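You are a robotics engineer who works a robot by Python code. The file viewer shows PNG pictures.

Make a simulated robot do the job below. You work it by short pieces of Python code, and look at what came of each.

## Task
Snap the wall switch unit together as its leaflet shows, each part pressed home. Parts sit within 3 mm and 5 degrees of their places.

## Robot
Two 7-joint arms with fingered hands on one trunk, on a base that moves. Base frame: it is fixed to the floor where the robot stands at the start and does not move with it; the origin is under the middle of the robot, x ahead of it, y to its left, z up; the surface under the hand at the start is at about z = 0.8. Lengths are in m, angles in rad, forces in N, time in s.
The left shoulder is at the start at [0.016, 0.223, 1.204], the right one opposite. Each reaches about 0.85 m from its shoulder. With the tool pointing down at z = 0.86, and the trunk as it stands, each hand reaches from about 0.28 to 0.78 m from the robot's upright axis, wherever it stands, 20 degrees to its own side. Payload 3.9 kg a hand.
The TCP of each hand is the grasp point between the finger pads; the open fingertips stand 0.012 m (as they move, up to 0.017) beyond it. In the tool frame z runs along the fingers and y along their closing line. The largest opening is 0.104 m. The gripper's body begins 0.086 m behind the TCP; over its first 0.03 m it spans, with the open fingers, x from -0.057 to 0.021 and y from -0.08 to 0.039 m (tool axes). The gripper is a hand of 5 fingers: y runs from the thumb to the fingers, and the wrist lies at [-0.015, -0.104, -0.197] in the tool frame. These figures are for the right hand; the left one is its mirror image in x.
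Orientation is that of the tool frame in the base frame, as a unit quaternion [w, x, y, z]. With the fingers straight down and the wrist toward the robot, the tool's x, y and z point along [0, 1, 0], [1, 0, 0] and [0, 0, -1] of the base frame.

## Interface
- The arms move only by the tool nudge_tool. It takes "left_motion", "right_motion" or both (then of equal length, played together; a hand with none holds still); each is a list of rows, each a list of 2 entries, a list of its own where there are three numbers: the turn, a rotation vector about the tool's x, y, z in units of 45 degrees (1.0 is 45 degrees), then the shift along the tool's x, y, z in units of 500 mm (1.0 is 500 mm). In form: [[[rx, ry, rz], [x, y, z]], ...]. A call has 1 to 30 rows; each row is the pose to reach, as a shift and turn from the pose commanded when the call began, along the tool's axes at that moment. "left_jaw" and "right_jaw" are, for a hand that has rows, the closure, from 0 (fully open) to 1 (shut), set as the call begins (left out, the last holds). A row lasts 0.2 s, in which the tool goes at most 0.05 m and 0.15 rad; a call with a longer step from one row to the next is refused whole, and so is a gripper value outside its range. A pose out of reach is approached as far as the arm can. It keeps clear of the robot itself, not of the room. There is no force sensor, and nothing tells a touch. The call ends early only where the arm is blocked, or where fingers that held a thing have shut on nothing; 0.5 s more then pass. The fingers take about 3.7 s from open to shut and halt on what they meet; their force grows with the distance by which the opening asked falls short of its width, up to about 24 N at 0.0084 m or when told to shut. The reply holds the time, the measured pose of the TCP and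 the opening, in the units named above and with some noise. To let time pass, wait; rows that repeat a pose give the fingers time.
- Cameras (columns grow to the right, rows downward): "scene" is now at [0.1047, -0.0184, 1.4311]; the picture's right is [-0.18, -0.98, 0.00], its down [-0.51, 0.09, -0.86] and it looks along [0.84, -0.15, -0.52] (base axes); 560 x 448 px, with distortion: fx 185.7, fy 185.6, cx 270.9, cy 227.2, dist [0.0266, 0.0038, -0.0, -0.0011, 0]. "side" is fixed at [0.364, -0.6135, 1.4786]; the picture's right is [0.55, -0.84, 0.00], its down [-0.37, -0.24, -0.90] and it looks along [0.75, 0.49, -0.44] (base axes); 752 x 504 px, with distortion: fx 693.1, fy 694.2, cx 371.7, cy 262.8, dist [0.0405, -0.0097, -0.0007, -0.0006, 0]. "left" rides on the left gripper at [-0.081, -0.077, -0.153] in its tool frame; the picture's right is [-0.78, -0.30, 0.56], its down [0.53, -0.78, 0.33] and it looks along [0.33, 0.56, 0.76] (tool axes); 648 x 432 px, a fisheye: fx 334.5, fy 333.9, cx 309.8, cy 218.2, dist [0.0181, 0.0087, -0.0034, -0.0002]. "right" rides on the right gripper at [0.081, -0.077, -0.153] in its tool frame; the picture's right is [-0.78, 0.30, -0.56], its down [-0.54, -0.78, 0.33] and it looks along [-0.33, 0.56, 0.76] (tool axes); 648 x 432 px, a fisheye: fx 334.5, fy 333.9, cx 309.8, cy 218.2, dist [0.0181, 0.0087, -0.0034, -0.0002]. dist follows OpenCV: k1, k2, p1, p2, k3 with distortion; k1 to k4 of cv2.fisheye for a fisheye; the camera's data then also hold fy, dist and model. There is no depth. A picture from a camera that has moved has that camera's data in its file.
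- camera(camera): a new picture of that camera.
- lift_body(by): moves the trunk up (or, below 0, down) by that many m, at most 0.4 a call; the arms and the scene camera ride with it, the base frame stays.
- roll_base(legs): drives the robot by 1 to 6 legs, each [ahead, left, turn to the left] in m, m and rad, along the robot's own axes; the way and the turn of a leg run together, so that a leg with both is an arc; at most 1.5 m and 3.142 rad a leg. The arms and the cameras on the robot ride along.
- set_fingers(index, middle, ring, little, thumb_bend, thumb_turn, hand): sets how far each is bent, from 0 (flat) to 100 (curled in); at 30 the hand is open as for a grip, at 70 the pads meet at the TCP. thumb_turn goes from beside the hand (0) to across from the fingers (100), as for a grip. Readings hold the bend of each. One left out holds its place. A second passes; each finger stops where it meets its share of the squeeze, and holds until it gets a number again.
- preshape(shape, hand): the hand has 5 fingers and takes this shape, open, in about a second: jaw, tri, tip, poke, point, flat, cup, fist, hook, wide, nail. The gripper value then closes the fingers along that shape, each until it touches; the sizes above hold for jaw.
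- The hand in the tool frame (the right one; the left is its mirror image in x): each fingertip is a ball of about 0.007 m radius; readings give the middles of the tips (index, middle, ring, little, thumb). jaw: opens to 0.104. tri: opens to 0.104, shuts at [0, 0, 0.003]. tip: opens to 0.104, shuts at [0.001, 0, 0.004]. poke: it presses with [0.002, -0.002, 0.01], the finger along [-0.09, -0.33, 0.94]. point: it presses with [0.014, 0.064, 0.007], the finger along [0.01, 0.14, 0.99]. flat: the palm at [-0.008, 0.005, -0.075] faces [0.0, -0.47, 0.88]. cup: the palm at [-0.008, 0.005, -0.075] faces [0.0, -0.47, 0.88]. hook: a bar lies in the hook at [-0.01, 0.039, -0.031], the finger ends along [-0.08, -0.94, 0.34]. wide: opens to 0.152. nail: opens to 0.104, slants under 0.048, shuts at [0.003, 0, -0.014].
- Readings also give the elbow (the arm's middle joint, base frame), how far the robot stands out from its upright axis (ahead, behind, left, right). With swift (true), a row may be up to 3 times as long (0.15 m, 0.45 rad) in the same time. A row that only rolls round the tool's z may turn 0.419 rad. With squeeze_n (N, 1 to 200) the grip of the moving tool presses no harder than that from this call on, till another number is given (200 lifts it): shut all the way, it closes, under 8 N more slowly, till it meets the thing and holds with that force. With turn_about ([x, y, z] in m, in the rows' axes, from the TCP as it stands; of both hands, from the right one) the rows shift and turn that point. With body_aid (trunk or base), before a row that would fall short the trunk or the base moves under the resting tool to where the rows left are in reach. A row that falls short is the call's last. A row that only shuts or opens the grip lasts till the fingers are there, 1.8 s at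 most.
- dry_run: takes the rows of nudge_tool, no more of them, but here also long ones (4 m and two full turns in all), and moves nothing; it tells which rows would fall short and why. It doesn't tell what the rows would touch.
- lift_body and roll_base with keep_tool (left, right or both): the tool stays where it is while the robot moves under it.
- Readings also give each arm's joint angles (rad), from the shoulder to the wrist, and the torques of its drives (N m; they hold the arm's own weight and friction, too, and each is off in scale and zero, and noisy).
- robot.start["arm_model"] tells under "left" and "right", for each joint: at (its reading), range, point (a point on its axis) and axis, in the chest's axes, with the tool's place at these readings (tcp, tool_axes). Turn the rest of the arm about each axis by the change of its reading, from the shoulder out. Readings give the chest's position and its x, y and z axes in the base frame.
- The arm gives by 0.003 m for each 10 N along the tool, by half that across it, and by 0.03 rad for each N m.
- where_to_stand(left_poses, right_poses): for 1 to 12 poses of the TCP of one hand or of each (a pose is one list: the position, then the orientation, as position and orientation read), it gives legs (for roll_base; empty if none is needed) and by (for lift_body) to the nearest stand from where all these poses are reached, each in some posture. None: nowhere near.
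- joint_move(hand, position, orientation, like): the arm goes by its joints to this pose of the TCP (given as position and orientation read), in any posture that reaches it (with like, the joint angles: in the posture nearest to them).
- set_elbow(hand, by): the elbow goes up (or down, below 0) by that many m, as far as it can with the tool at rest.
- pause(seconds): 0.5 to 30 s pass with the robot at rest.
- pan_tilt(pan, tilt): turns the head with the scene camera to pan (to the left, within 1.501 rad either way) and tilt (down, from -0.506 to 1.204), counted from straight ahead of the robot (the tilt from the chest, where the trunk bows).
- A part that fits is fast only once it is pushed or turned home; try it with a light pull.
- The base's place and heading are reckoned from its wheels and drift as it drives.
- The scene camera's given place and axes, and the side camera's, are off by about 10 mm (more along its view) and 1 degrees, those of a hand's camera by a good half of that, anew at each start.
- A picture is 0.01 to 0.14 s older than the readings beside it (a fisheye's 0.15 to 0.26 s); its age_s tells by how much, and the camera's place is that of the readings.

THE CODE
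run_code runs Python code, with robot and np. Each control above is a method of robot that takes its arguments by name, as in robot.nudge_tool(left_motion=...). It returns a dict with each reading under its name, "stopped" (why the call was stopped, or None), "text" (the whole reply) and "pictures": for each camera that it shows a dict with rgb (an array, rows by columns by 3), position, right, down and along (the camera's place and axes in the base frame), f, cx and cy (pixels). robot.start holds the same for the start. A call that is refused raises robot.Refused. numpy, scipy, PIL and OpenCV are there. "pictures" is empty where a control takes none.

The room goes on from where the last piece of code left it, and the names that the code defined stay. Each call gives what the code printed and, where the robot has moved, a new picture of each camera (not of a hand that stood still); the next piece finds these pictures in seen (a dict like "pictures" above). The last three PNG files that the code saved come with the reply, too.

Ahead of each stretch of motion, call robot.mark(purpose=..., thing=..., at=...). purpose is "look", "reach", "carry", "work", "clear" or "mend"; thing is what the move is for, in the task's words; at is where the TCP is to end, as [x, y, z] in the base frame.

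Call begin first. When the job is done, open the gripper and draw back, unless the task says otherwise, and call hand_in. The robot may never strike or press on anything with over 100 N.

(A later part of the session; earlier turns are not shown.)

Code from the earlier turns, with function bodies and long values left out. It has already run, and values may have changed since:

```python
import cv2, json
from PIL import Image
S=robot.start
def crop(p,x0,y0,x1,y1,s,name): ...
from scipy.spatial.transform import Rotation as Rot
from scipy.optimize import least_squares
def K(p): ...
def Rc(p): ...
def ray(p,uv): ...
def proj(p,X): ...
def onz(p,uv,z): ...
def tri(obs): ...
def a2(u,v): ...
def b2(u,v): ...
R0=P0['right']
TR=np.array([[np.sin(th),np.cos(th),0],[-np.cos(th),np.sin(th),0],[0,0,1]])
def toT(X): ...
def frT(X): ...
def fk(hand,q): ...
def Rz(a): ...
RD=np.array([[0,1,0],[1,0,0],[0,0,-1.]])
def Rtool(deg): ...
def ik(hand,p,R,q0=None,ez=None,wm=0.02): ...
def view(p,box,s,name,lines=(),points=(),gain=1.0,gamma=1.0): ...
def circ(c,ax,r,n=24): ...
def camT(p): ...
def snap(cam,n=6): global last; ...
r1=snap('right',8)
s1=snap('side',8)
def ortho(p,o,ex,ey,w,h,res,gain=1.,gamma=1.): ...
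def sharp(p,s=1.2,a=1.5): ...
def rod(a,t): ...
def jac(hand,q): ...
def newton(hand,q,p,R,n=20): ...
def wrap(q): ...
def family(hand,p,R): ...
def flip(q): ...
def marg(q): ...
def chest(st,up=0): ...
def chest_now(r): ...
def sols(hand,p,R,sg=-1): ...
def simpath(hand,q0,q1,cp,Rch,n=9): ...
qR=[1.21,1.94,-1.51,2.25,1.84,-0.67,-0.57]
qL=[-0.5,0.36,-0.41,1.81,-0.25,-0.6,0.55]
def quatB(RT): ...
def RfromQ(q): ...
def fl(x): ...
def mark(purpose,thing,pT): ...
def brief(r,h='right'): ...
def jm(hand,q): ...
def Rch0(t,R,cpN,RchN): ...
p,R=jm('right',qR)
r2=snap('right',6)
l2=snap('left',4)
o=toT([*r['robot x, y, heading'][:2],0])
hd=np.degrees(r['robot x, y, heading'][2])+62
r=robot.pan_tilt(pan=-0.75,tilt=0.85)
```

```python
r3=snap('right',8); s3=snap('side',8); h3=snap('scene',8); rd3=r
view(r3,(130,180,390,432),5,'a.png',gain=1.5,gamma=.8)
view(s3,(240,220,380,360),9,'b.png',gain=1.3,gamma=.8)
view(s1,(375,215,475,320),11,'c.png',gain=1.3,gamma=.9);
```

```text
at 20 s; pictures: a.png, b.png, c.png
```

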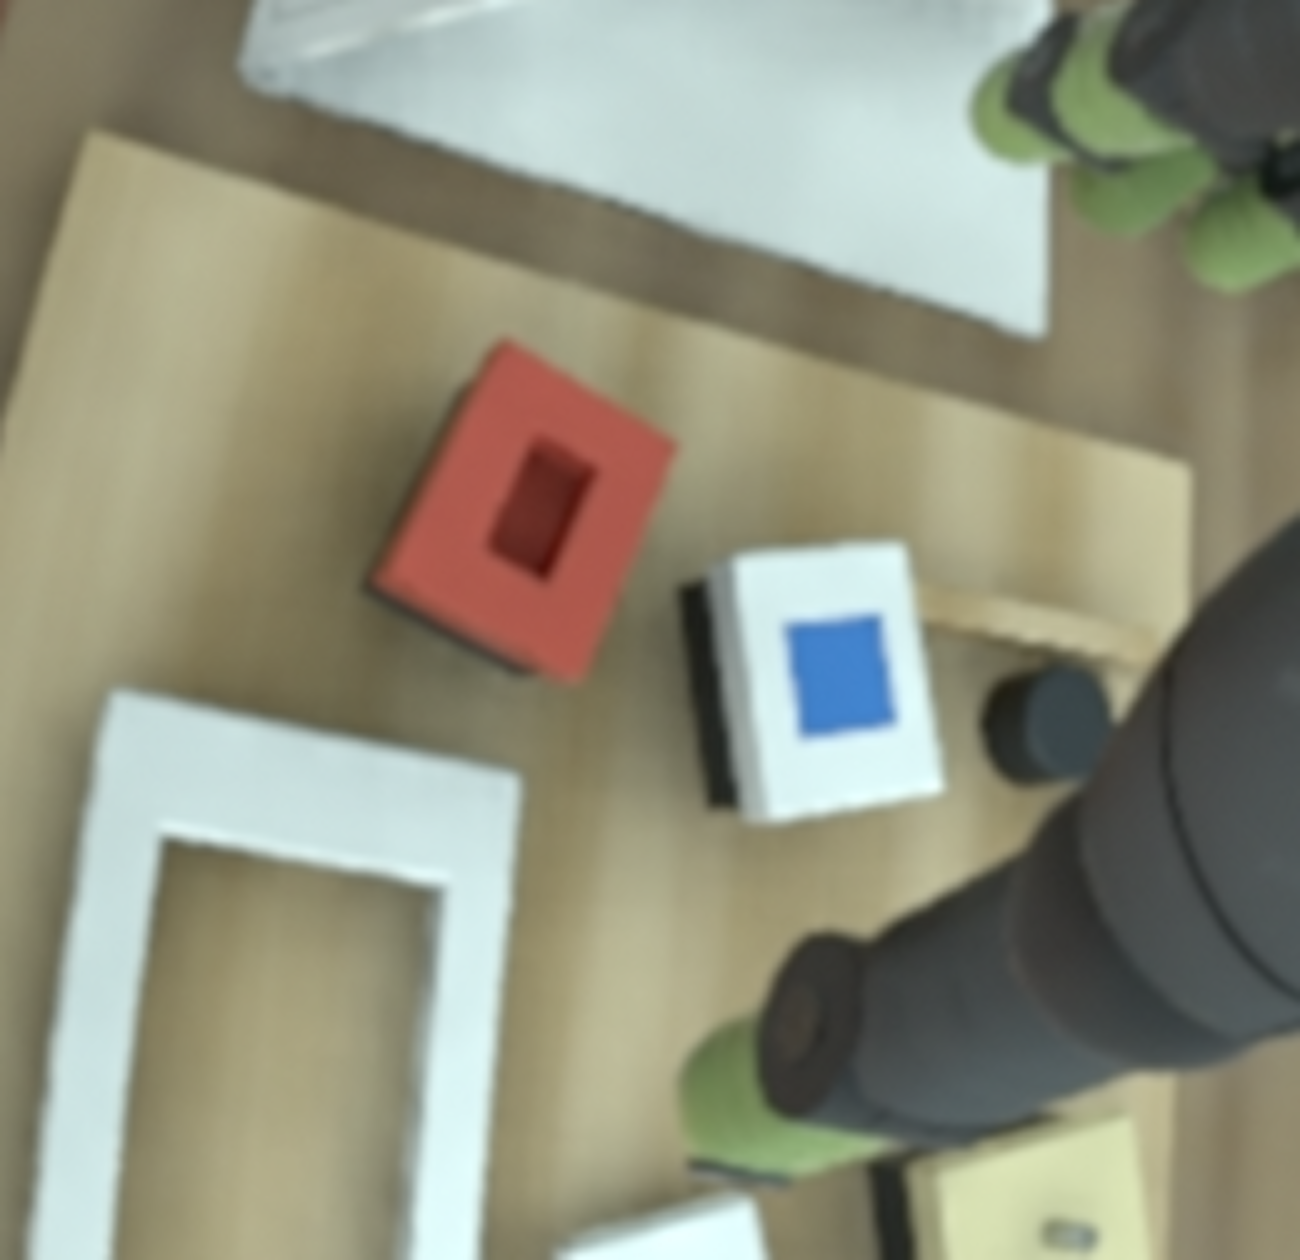

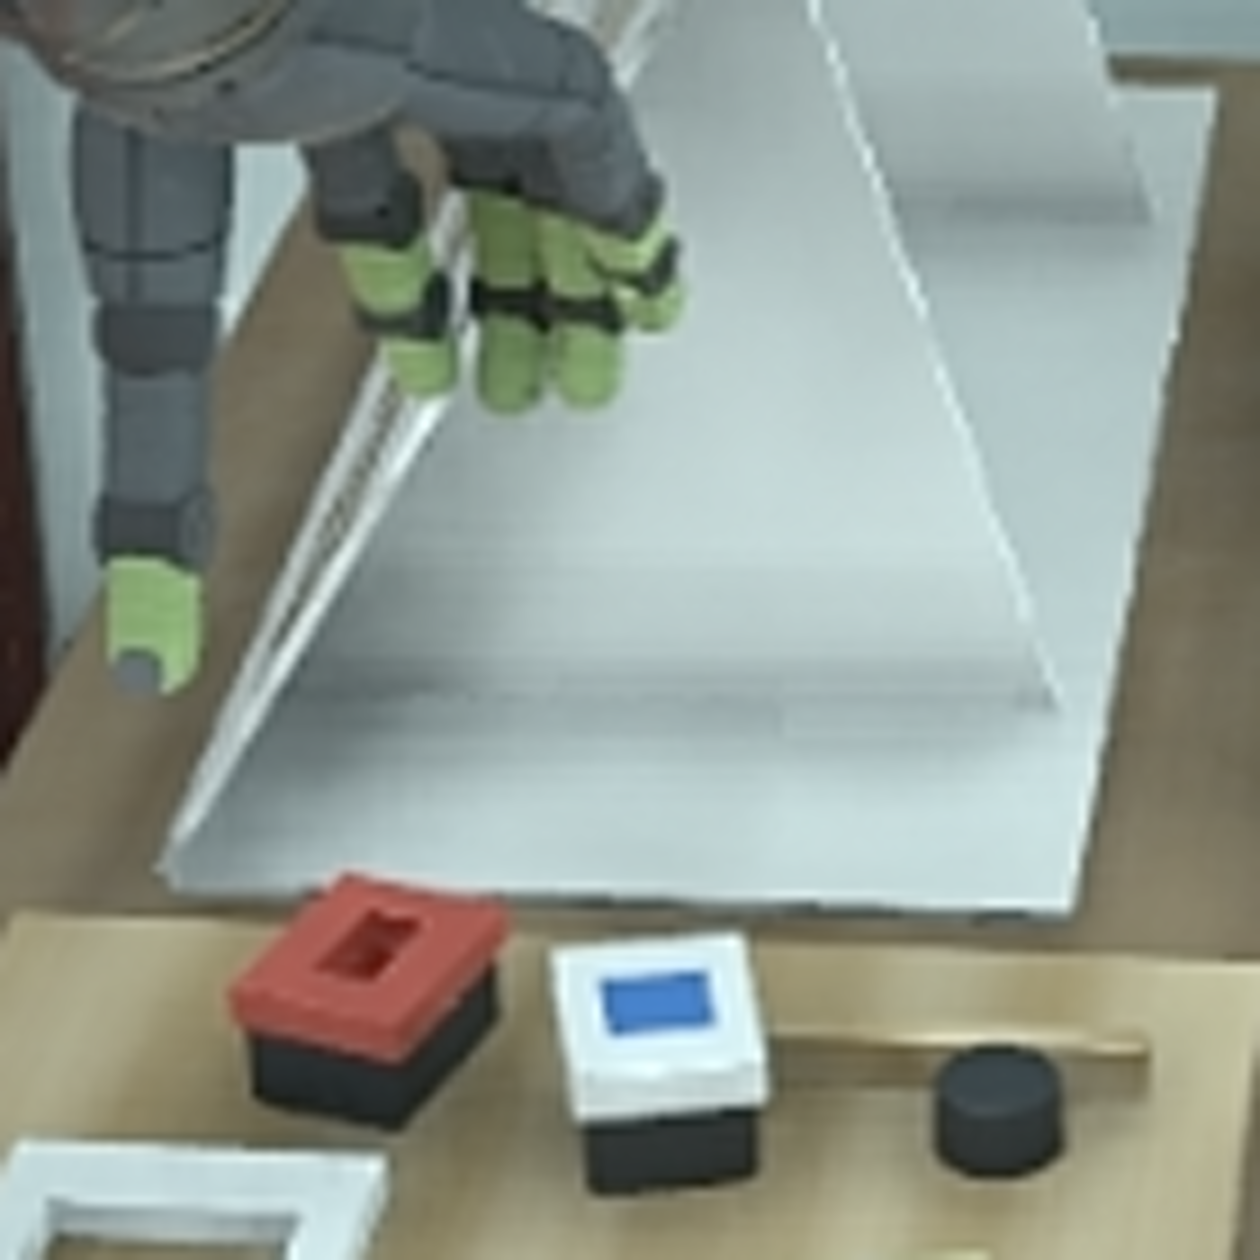

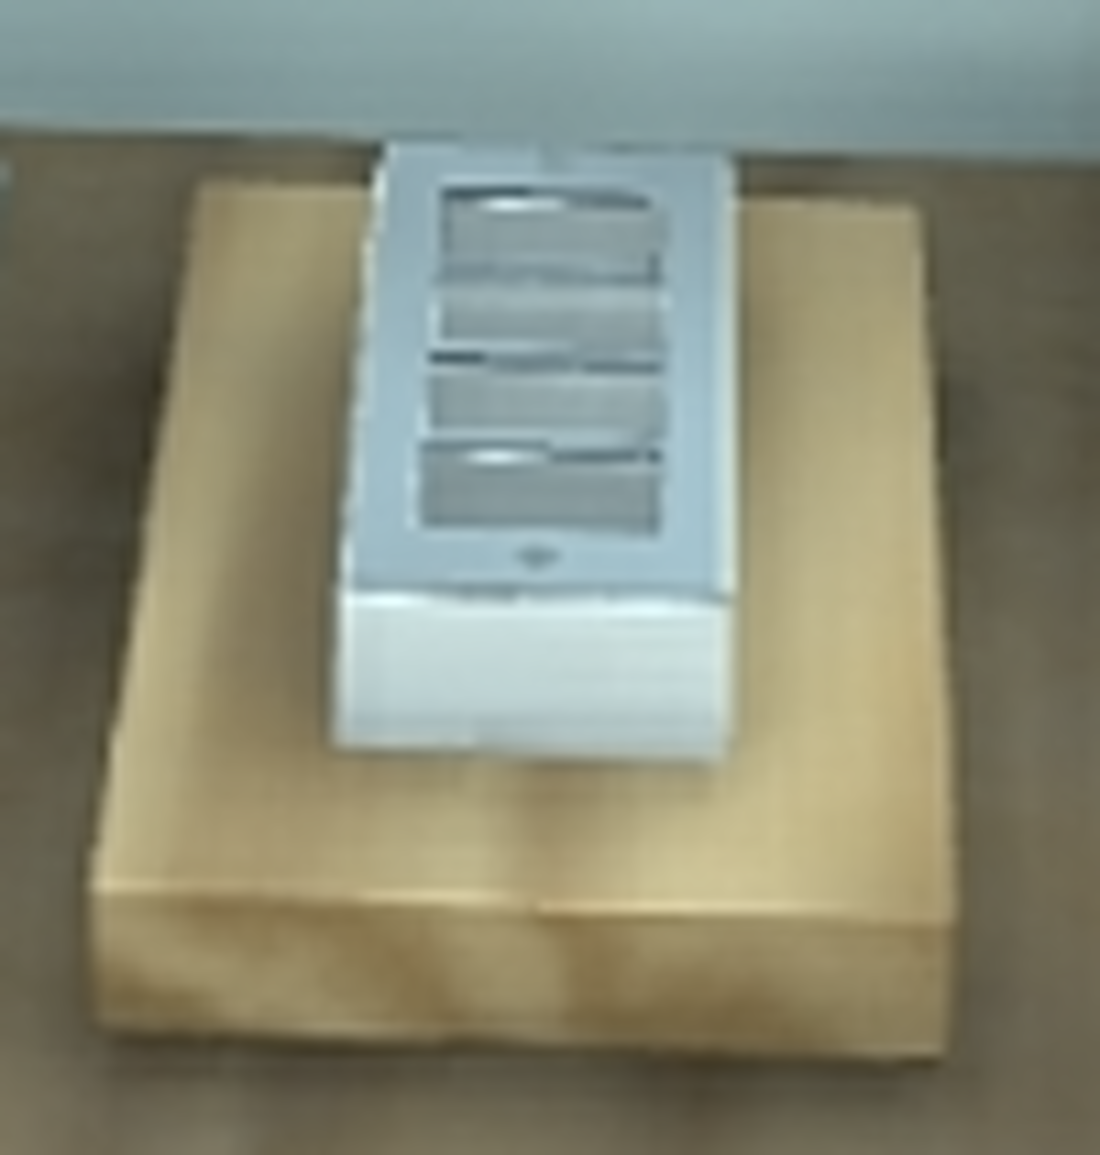

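```python
def toolpose(r): return toT(r['right_position']),RfromQ(r['right_orientation'])
ms=[]
for rr,c in ((S,camT(R0)),(rd3,r3),({'right_position':[1.1988,0.2323,1.0737],'right_orientation':[-0.001,0.802,0.597,-0.001]},r1),({'right_position':[0.9008,0.134,0.9518],'right_orientation':[-0.001,0.556,0.831,0.0]},r2)):
    p,R=toolpose(rr); ms.append((R.T@(c['position']-p),Rot.from_matrix(R.T@Rc(c)).as_rotvec())); print(ms[-1])
Mt=np.mean([m[0] for m in ms],0); MR=Rot.from_rotvec(np.mean([m[1] for m in ms],0)).as_matrix()
def tool_of(c):
    R=Rc(c)@MR.T; return c['position']-R@Mt,R
p,R=tool_of(r3); tips=np.array(rd3['right_fingertips'])@R.T+p
a=view(r3,(250,170,440,432),5,None,gain=1.5,gamma=.8,lines=[circ(t,t-r3['position'],.007) for t in tips],points=tips)
Image.fromarray(a).save('a.png')
view(s3,(240,230,330,305),13,'b.png',gain=1.3,gamma=.8,lines=[circ(t,t-s3['position'],.007) for t in tips],points=tips)
view(s1,(175,335,390,460),7,'c.png',gain=1.3,gamma=.9);
```

```text
(array([ 0.082 , -0.074 , -0.1513]), array([-0.671 ,  0.6739,  2.5068]))
(array([ 0.0811, -0.0764, -0.1518]), array([-0.6721,  0.6717,  2.5045]))
(array([ 0.0819, -0.076 , -0.1518]), array([-0.674 ,  0.6717,  2.5084]))
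(array([ 0.0812, -0.0763, -0.1519]), array([-0.675 ,  0.675 ,  2.5051]))
at 20 s; pictures: a.png, b.png, c.png
```

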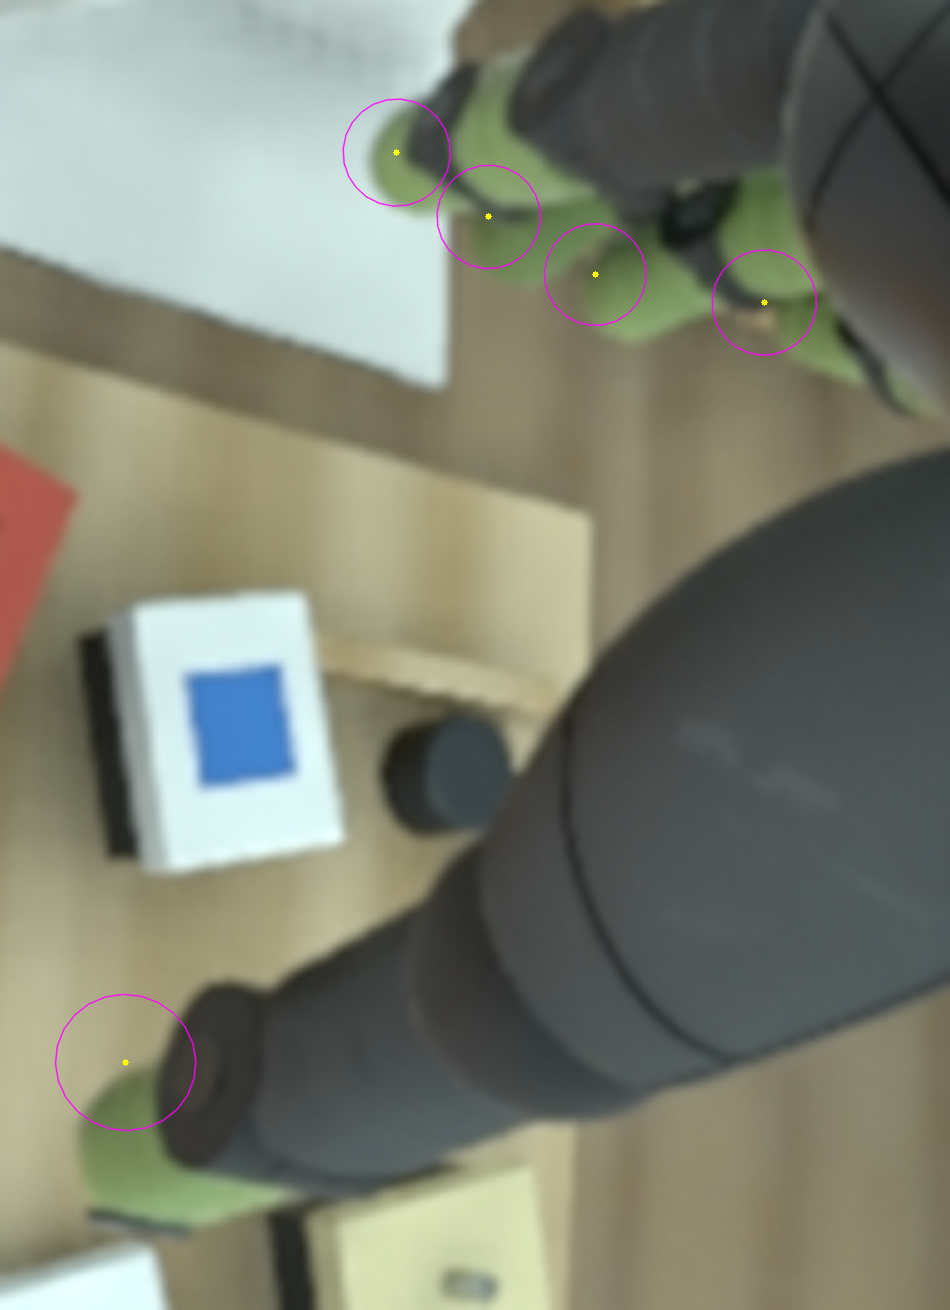

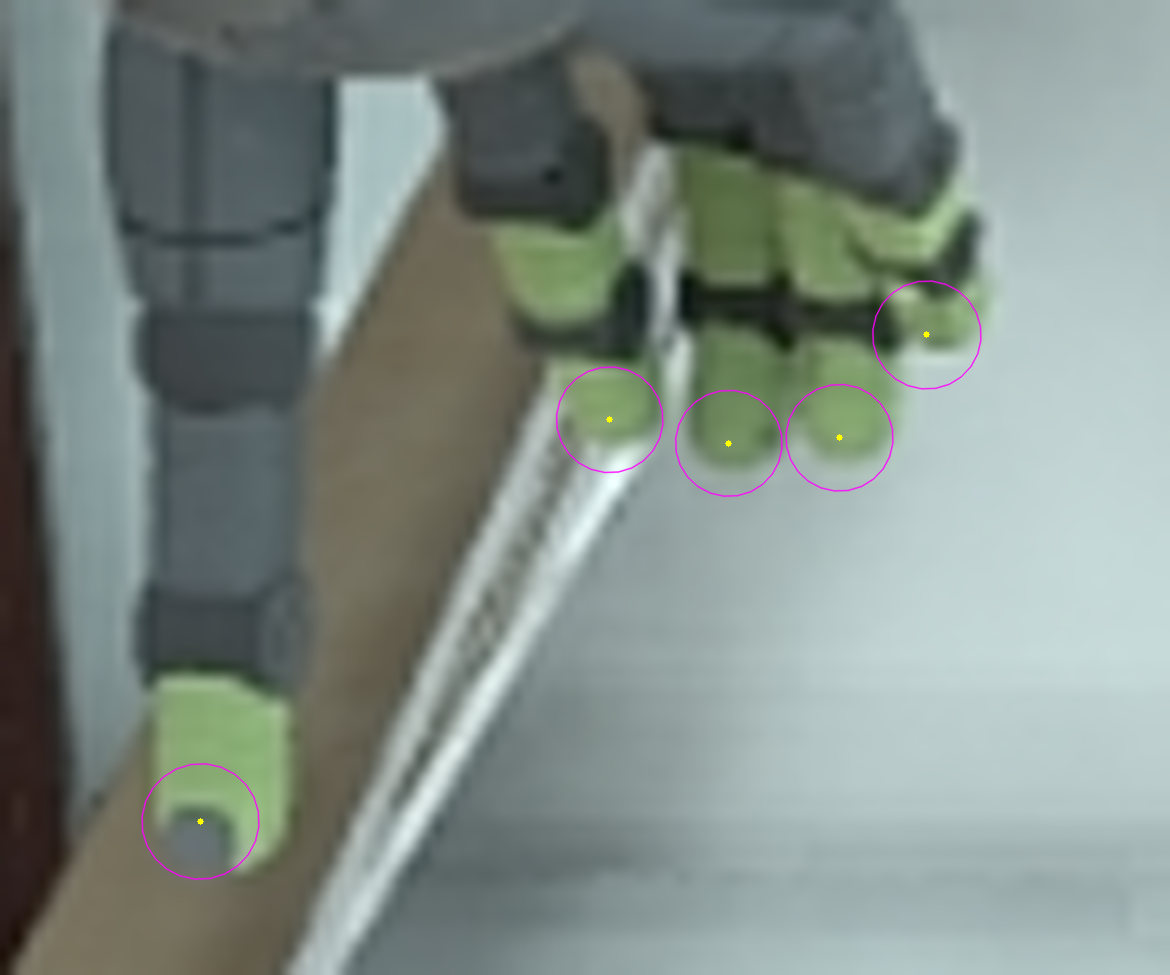

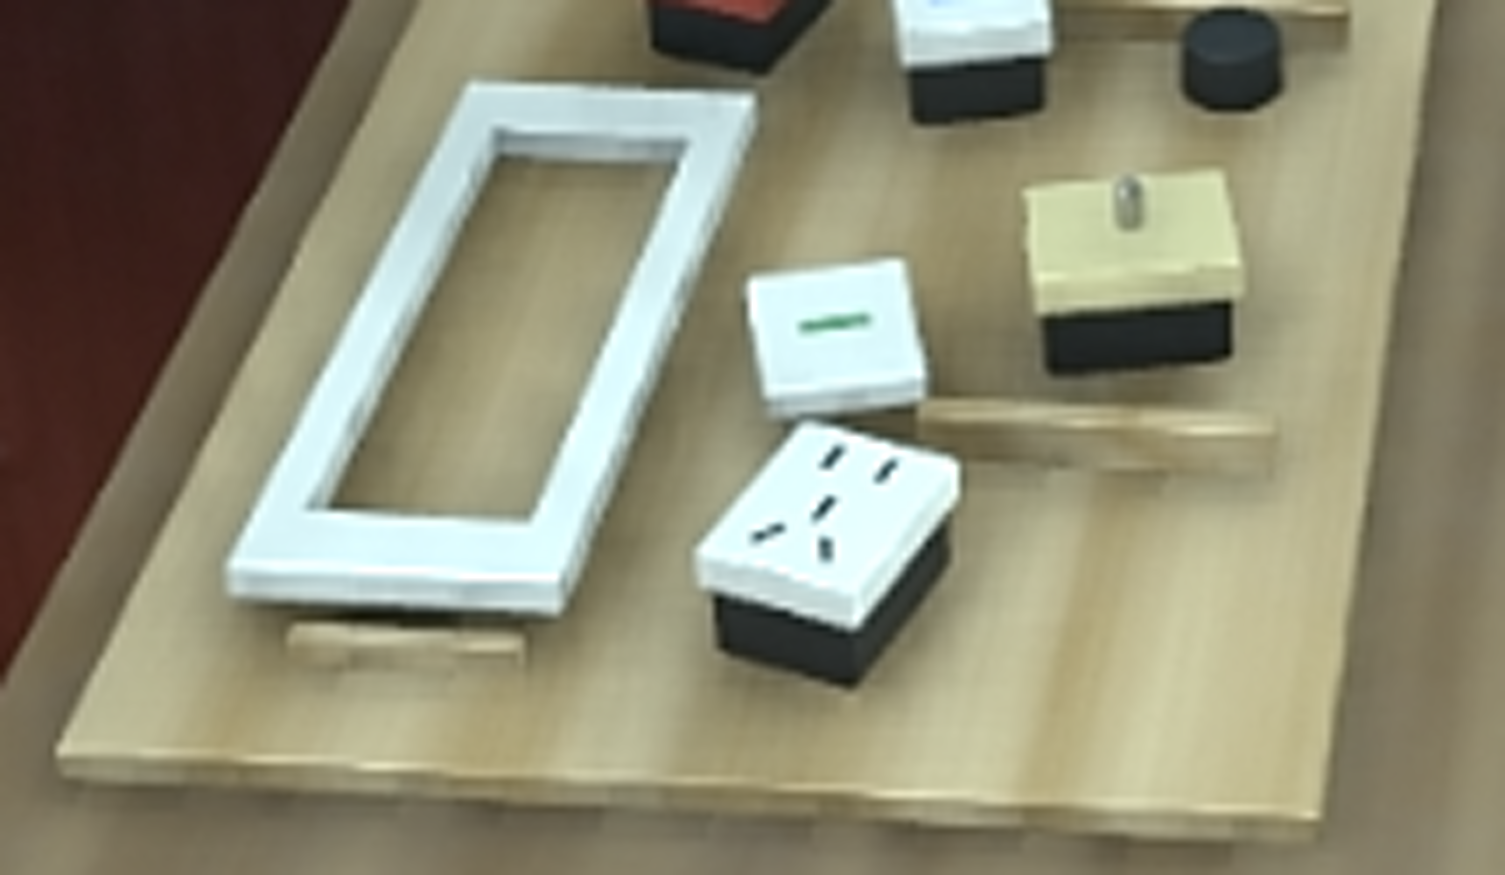

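```python
view(r1,(200,290,420,432),6,'a.png',gain=1.5,gamma=.8)
view(r2,(250,140,480,432),5,'b.png',gain=1.5,gamma=.8)
view(h3,(260,205,385,295),11,'c.png',gain=1.2,gamma=.9);
```

```text
at 20 s; pictures: a.png, b.png, c.png
```

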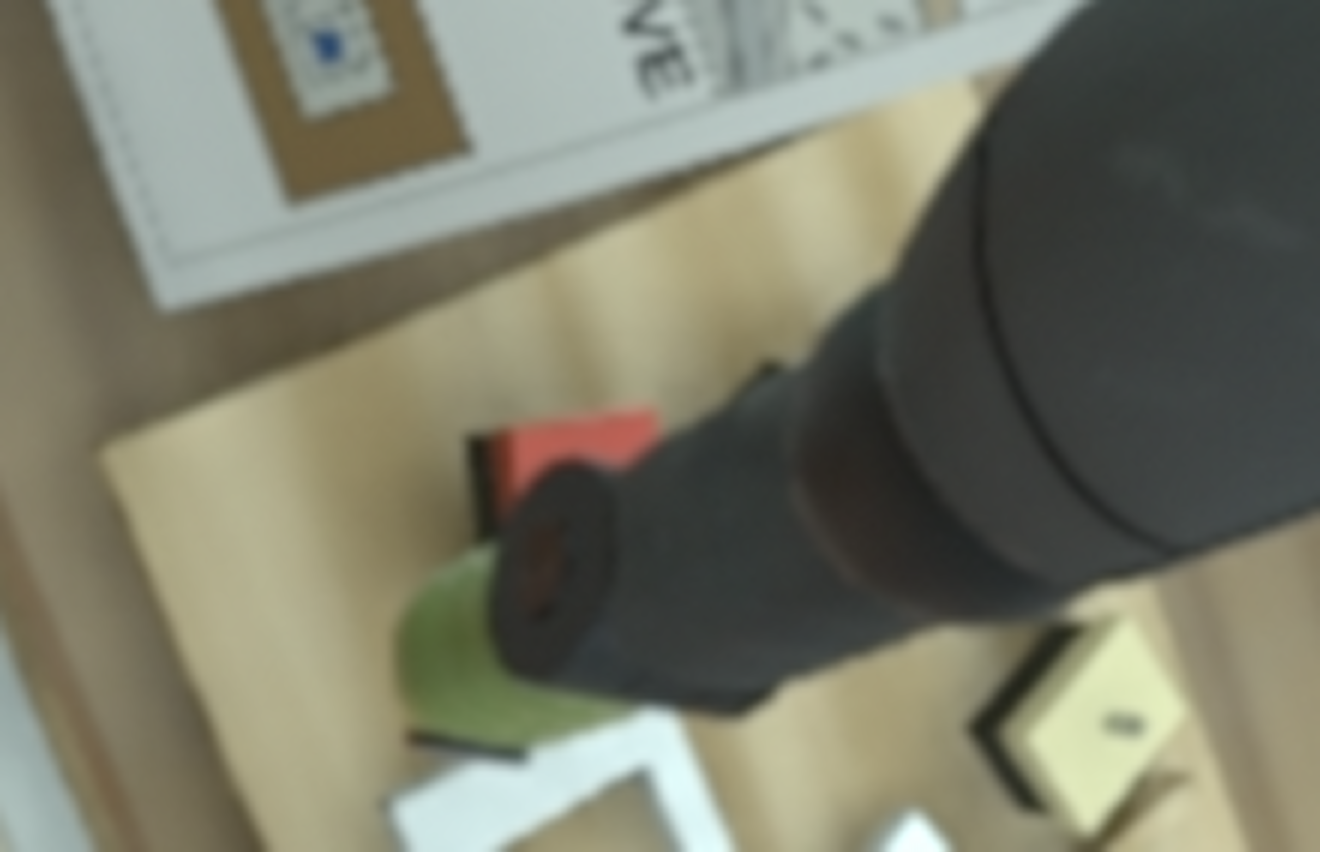

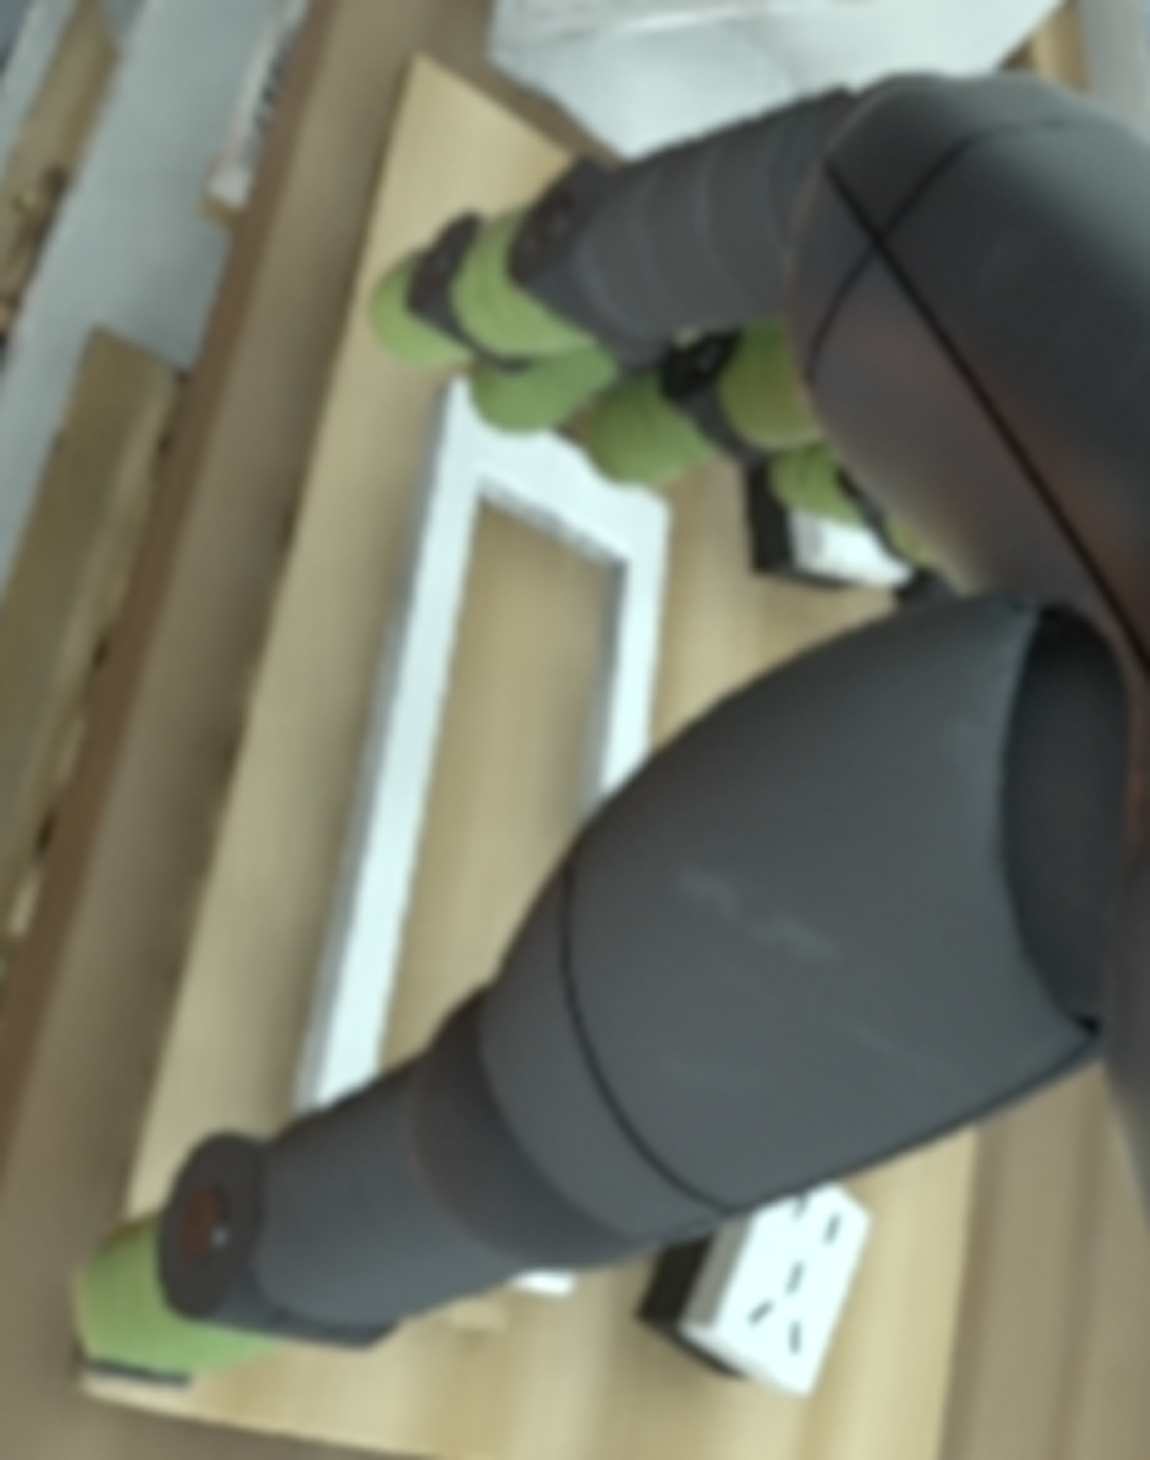

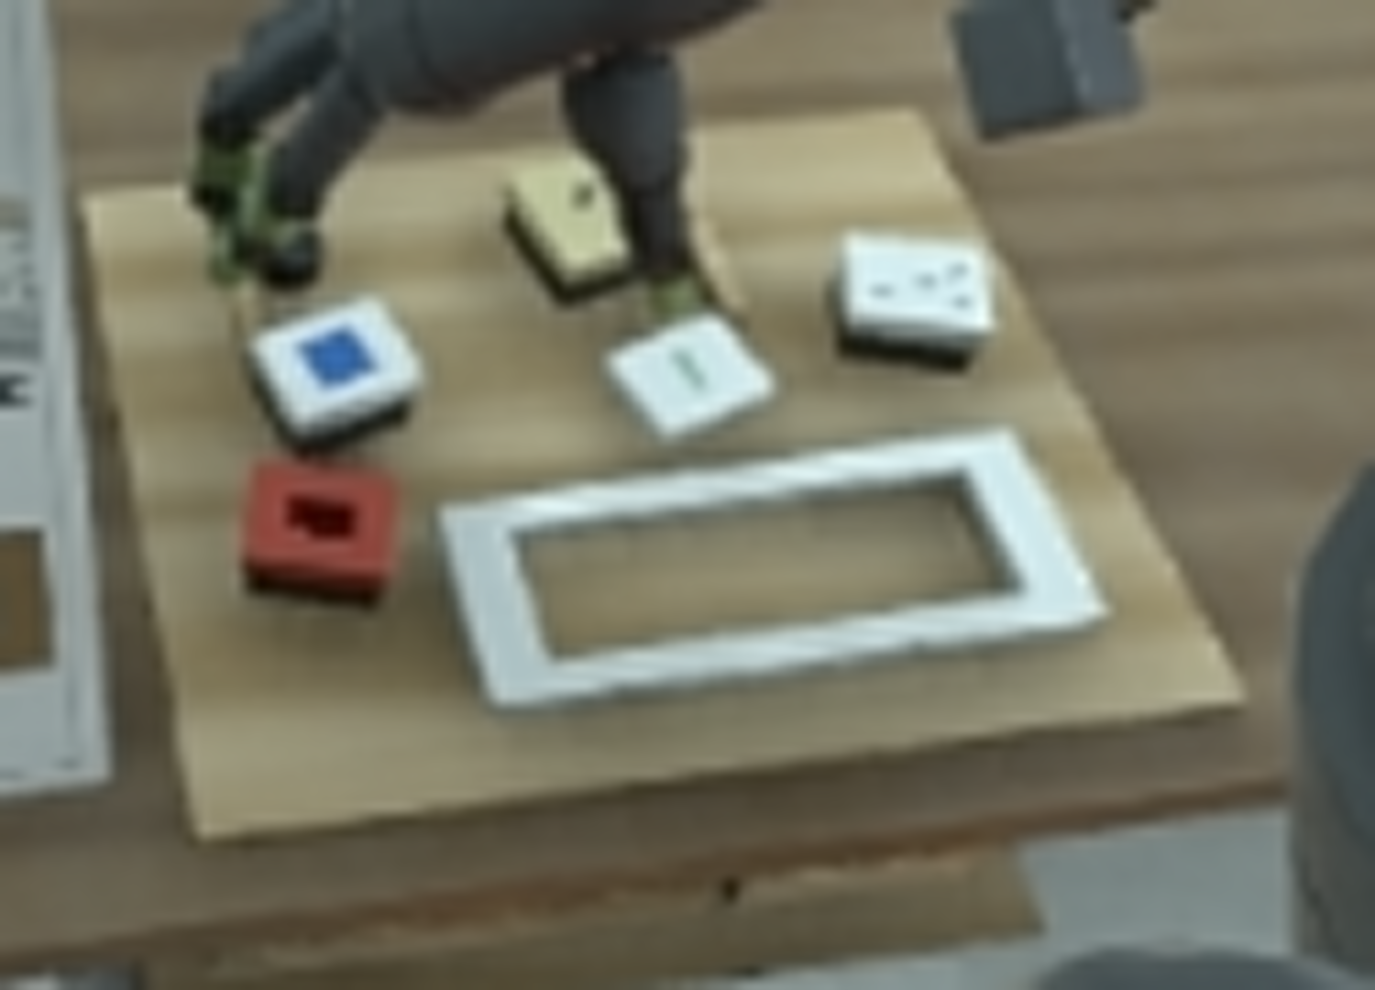

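```python
V={'r0':camT(R0),'r1':r1,'r2':r2,'r3':r3,'s1':s1,'s3':s3,'h3':h3}
V['r0']['cam']='right'; V['r0']['drift']='d0'; r1['drift']='d1'; r2['drift']='d1'
Mt=np.array([.0812,-.0763,-.1518])
PR={}  # name: (value, prior, sigma)
def addp(n,v,s=None): PR[n]=[float(v),float(v),s]
for i in range(3):
    addp(f'he_t{i}',0,.007); addp(f'he_r{i}',0,.012); addp(f'sd_t{i}',0,.02); addp(f'sd_r{i}',0,.02); addp(f'hd_t{i}',0,.015); addp(f'hd_r{i}',0,.02)
    addp(f'd0_{i}',0,.02); addp(f'd1_{i}',0,.008)
def addobj(n,x,y,z,h):
    for k,v in zip('xyzh',(x,y,z,np.radians(h))): addp(n+'_'+k,v,1.)
for a in [('red',.11,.738,.83,74),('blue',.169,.723,.833,103),('dim',.224,.62,.833,11),('sock',.175,.514,.833,73),('rock',.16,.594,.82,104),('fr',.086,.593,.82,90),('mat',.152,.63,.805,90)]: addobj(*a)
for n,v in dict(ML=.048,MW=.036,HL=.02,HW=.011,BS=.02,FL=.185,FW=.071,FIL=.146,FIW=.049,matL=.335,matW=.265,RL=.048,RW=.036).items(): addp(n,v,.05)
def vals(): return {k:v[0] for k,v in PR.items()}
def rv(P,pre): return cv2.Rodrigues(np.array([P[pre+'0'],P[pre+'1'],P[pre+'2']]))[0]
def tv(P,pre): return np.array([P[pre+'0'],P[pre+'1'],P[pre+'2']])
def cal(c,P=None):
    P=P or vals(); o=dict(c); 
    if 'R0' not in c: c['R0']=Rc(c)
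    R=c['R0']; p=c['position']; pre={'right':'he','side':'sd','scene':'hd'}[c['cam']]
    p=p+R@tv(P,pre+'_t'); R=R@rv(P,pre+'_r')
    if 'drift' in c:
        d=tv(P,c['drift']+'_'); D=Rz(d[2]); c0=np.array([-.4,.6,0]); p=D@(p-c0)+c0+[d[0],d[1],0]; R=D@R
    if 'own' in c:
        p=p+tv(P,c['own']+'_t'); R=rv(P,c['own']+'_r')@R
    o['position']=p; o['right'],o['down'],o['along']=R.T; o['R1']=R; return o
def Rc(p):
    if 'R1' in p: return p['R1']
    M=np.stack([p['right'],p['down'],p['along']],1); u,s,vt=np.linalg.svd(M); return u@vt
def opose(P,n): 
    R=Rz(P[n+'_h'])
    if n+'_p' in P: R=R@rod([0,1,0],P[n+'_p'])@rod([1,0,0],P[n+'_q'])
    return np.array([P[n+'_x'],P[n+'_y'],P[n+'_z']]),R
def corner(n,L,W,sl,sw):
    def f(P):
        p,R=opose(P,n); return p+R@[sl*P[L]/2,sw*P[W]/2,0]
    return f
OBS=[]
def cpx(box,s): return lambda u,v:np.array([box[0]+(u+.5)/s-.5,box[1]+(v+.5)/s-.5])
CN={'fl':(1,1),'fr':(1,-1),'nr':(-1,-1),'nl':(-1,1)}; CD={'fl':(-1,1),'fr':(1,1),'nr':(1,-1),'nl':(-1,-1)}
SH={'red':('red','ML','MW'),'hole':('red','HL','HW'),'blue':('blue','ML','MW'),'sq':('blue','BS','BS'),'dim':('dim','ML','MW'),'sock':('sock','ML','MW'),'rock':('rock','RL','RW'),'fr':('fr','FL','FW'),'fi':('fr','FIL','FIW'),'mat':('mat','matL','matW')}
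def obs(v,box,s,d,sig=.4):
    f=cpx(box,s)
    for k,uv in d.items():
        o,c=k.split('_'); OBS.append((v,corner(*SH[o],*(CD if o=='dim' else CN)[c]),f(*uv),sig,k))
obs('r3',(130,180),5,dict(mat_fl=(93,128),mat_fr=(1191,465),red_fl=(505,337),red_fr=(679,443),red_nr=(578,685),red_nl=(377,580),hole_fl=(541,434),hole_fr=(597,467),hole_nr=(549,583),hole_nl=(488,541),blue_fl=(732,553),blue_fr=(903,541),blue_nr=(945,791),blue_nl=(768,822),sq_fl=(784,622),sq_fr=(880,613),sq_nr=(897,725),sq_nl=(801,738),fr_fl=(112,688),fr_fr=(523,774),fi_fl=(162,836),fi_fr=(447,887),rock_fr=(752,1196),dim_fl=(938,1162),dim_fr=(1130,1118)))
obs('s3',(240,220),9,dict(mat_fl=(12,910),red_fl=(345,872),red_fr=(508,905),red_nr=(398,1030),red_nl=(229,992),hole_fl=(373,908),hole_fr=(420,917),hole_nr=(368,983),hole_nl=(320,970),blue_fl=(550,948),blue_fr=(743,932),blue_nr=(768,1065),blue_nl=(572,1080),sq_fl=(599,978),sq_fr=(710,970),sq_nr=(716,1027),sq_nl=(608,1036),fr_fl=(20,1140),fr_fr=(386,1155),fi_fl=(50,1200),fi_fr=(300,1213)))
obs('s1',(175,335),7,dict(rock_fl=(747,276),rock_fr=(904,260),rock_nr=(926,378),rock_nl=(768,398),dim_fl=(1025,187),dim_fr=(1223,171),dim_nr=(1243,265),dim_nl=(1035,280),sock_fl=(803,420),sock_fr=(961,460),sock_nr=(857,592),sock_nl=(696,551),fr_nl=(227,568),fr_nr=(563,580),fi_nl=(305,507),fi_nr=(531,521),mat_nl=(57,748),mat_nr=(1320,815)))
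obs('s1',(170,200),4,dict(mat_fr=(843,508)))
obs('r1',(200,290),6,dict(mat_fl=(102,449),red_fl=(508,428),red_fr=(658,407),fr_fl=(390,806),rock_fr=(919,812),dim_fl=(1020,742),dim_fr=(1126,618),dim_nr=(1188,708),dim_nl=(1089,838)),.5)
obs('r2',(250,140),5,dict(mat_fl=(417,55),fr_fr=(670,505),fi_fl=(480,480),fi_fr=(628,558),sock_fr=(870,1215),sock_nr=(808,1394),sock_nl=(713,1338),mat_nl=(80,1385)),.5)
obs('r0',(150,0),6,dict(mat_nl=(103,378),mat_nr=(898,605),mat_fr=(822,35),fr_nl=(215,275),fr_nr=(452,330),fi_nl=(266,235),fi_nr=(417,275),sock_fl=(605,265),sock_fr=(708,322),rock_fl=(510,138),rock_fr=(598,146),dim_fl=(697,135)),.6)
obs('h3',(260,205),11,dict(mat_fl=(197,838),mat_fr=(83,193),mat_nr=(917,108),mat_nl=(1247,703),fr_fl=(495,705),fr_fr=(441,510),fr_nr=(1008,426),fr_nl=(1110,614),fi_fl=(553,660),fi_fr=(511,530),fi_nr=(968,468),fi_nl=(1030,592),blue_fr=(250,345),blue_nr=(367,295),blue_nl=(423,368),blue_fl=(305,420),rock_fr=(605,365),rock_nl=(777,383),sock_fr=(843,232),sock_nr=(985,243)),.5)
def tipobs(v,c,tips,box,s,d,sig):
    p,R=tool_of(c); f=cpx(box,s)
    for i,uv in d.items():
        if i==4: fn=lambda P,t=np.array(tips[i]),p=p,R=R: p+R@(t+tv(P,'th_'))
        else: fn=lambda P,X=p+R@np.array(tips[i]): X
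        OBS.append((v,fn,f(*uv),sig,f'tip{i}'))
for i in range(3): addp(f'th_{i}',0,.0015)
tipobs('r3',r3,rd3['right_fingertips'],(250,170),5,{0:(417,165),1:(519,240),2:(630,298),3:(816,322),4:(150,1140)},1.2)
tipobs('s3',r3,rd3['right_fingertips'],(240,230),13,{0:(612,398),1:(733,424),2:(845,420),3:(940,312),4:(222,812)},.5)
EOBS=[]
def solve(free=None,obs_=None,eobs=None,verbose=True):
    free=free or list(PR); obs_=OBS if obs_ is None else obs_; eobs=EOBS if eobs is None else eobs
    P=vals(); vs=set(o[0] for o in obs_)|set(o[0] for o in eobs)
    grp={v:[o for o in obs_ if o[0]==v] for v in vs}; egr={v:[o for o in eobs if o[0]==v] for v in vs}
    pr=np.array([PR[k][1] for k in free]); sg=np.array([PR[k][2] for k in free])
    def f(x,detail=False):
        P.update(zip(free,x)); out=[]; det={}
        for v in vs:
            c=cal(V[v],P)
            if grp[v]:
                e=(proj(c,[o[1](P) for o in grp[v]])-np.array([o[2] for o in grp[v]])); det[v]=e
                out.append((e/np.array([o[3] for o in grp[v]])[:,None]).ravel())
            if egr[v]:
                X=np.concatenate([o[1](P,o[2]) for o in egr[v]]); uv=proj(c,X)
                e=((uv-np.concatenate([o[3] for o in egr[v]]))*np.concatenate([o[4] for o in egr[v]])).sum(1); det[v+'_e']=e
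                out.append(e/np.concatenate([np.full(len(o[2]),o[5]) for o in egr[v]]))
        if detail: return det
        e=np.concatenate(out); e=e/(1+(e/2.5)**2)**.25
        return np.r_[e,(x-pr)/sg]
    s=least_squares(f,[P[k] for k in free],x_scale=.001,max_nfev=30,method='lm' if False else 'trf')
    sd_=np.sqrt(np.diag(np.linalg.inv(s.jac.T@s.jac)))
    for k,x in zip(free,s.x): PR[k][0]=float(x)
    det=f(s.x,True)
    if verbose:
        print('rms',{v:round(float(np.sqrt((e**2).mean())),2) for v,e in det.items()})
        print(' '.join(f'{k}={np.degrees(x):.2f}°±{np.degrees(e):.2f}' if k.endswith(('_h','_p','_q')) or '_r' in k else f'{k}={x*1000:.1f}±{e*1000:.1f}' for k,x,e in zip(free,s.x,sd_)))
    return det,grp
det,grp=solve()
for v in ('r3','s3'): print([(o[4],e.round(1).tolist()) for o,e in zip(grp[v],det[v]) if np.abs(e).max()>.6 or 'tip' in o[4]])
```

```text
rms {'s3': 0.36, 'h3': 0.6, 's1': 0.36, 'r2': 0.39, 'r3': 0.58, 'r0': 0.59, 'r1': 0.48}
he_t0=-2.7±0.7 he_r0=0.22°±0.13 sd_t0=-1.9±4.2 sd_r0=-0.06°±0.15 hd_t0=3.4±5.6 hd_r0=0.81°±0.53 d0_0=0.8±1.8 d1_0=1.9±0.4 he_t1=-2.6±0.6 he_r1=0.06°±0.14 sd_t1=2.4±3.1 sd_r1=0.02°±0.20 hd_t1=11.7±6.3 hd_r1=-0.45°±0.47 d0_1=8.3±3.4 d1_1=2.9±1.3 he_t2=13.0±0.9 he_r2=0.32°±0.11 sd_t2=0.6±2.9 sd_r2=0.51°±0.13 hd_t2=29.4±3.8 hd_r2=1.10°±0.27 d0_2=-9.5±4.2 d1_2=-4.2±2.3 red_x=109.2±0.5 red_y=728.8±0.6 red_z=837.3±0.6 red_h=73.52°±0.34 blue_x=168.7±0.4 blue_y=710.5±0.6 blue_z=838.2±0.6 blue_h=104.75°±0.34 dim_x=222.9±0.5 dim_y=609.0±0.7 dim_z=837.6±0.8 dim_h=11.85°±0.58 sock_x=173.3±0.7 sock_y=505.1±0.7 sock_z=837.8±0.8 sock_h=73.46°±0.52 rock_x=158.1±0.6 rock_y=588.2±0.8 rock_z=821.6±0.8 rock_h=106.44°±0.68 fr_x=82.3±0.5 fr_y=592.1±0.8 fr_z=819.0±0.7 fr_h=89.32°±0.20 mat_x=151.4±0.5 mat_y=618.1±0.6 mat_z=807.8±0.7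 mat_h=89.73°±0.15 ML=47.0±0.2 MW=36.8±0.2 HL=22.3±0.4 HW=11.4±0.4 BS=20.6±0.3 FL=189.1±0.8 FW=71.5±0.4 FIL=146.4±0.8 FIW=48.0±0.4 matL=328.4±0.9 matW=258.5±0.7 RL=46.1±0.9 RW=35.3±0.5 th_0=-0.7±0.7 th_1=0.9±0.7 th_2=0.9±0.8
[('red_fr', [0.7, 0.1]), ('red_nr', [0.8, -0.3]), ('red_nl', [2.0, -0.5]), ('hole_nr', [-0.8, -0.2]), ('hole_nl', [-0.4, 1.6]), ('dim_fl', [-0.4, 1.6]), ('dim_fr', [0.8, -0.9]), ('tip0', [0.7, 0.7]), ('tip1', [-0.3, -0.8]), ('tip2', [-0.1, -0.4]), ('tip3', [-1.4, 0.6]), ('tip4', [-0.5, 0.5])]
[('mat_fl', [0.7, 0.7]), ('hole_fl', [-0.2, 0.6]), ('hole_fr', [0.4, 0.8]), ('fr_fl', [-0.6, -0.9]), ('fr_fr', [-0.3, -0.7]), ('tip0', [0.5, 0.2]), ('tip1', [0.4, -0.1]), ('tip2', [0.3, -0.3]), ('tip3', [-0.4, 0.0]), ('tip4', [0.1, -0.3])]
at 20 s; pictures: none, as the robot has not moved
```

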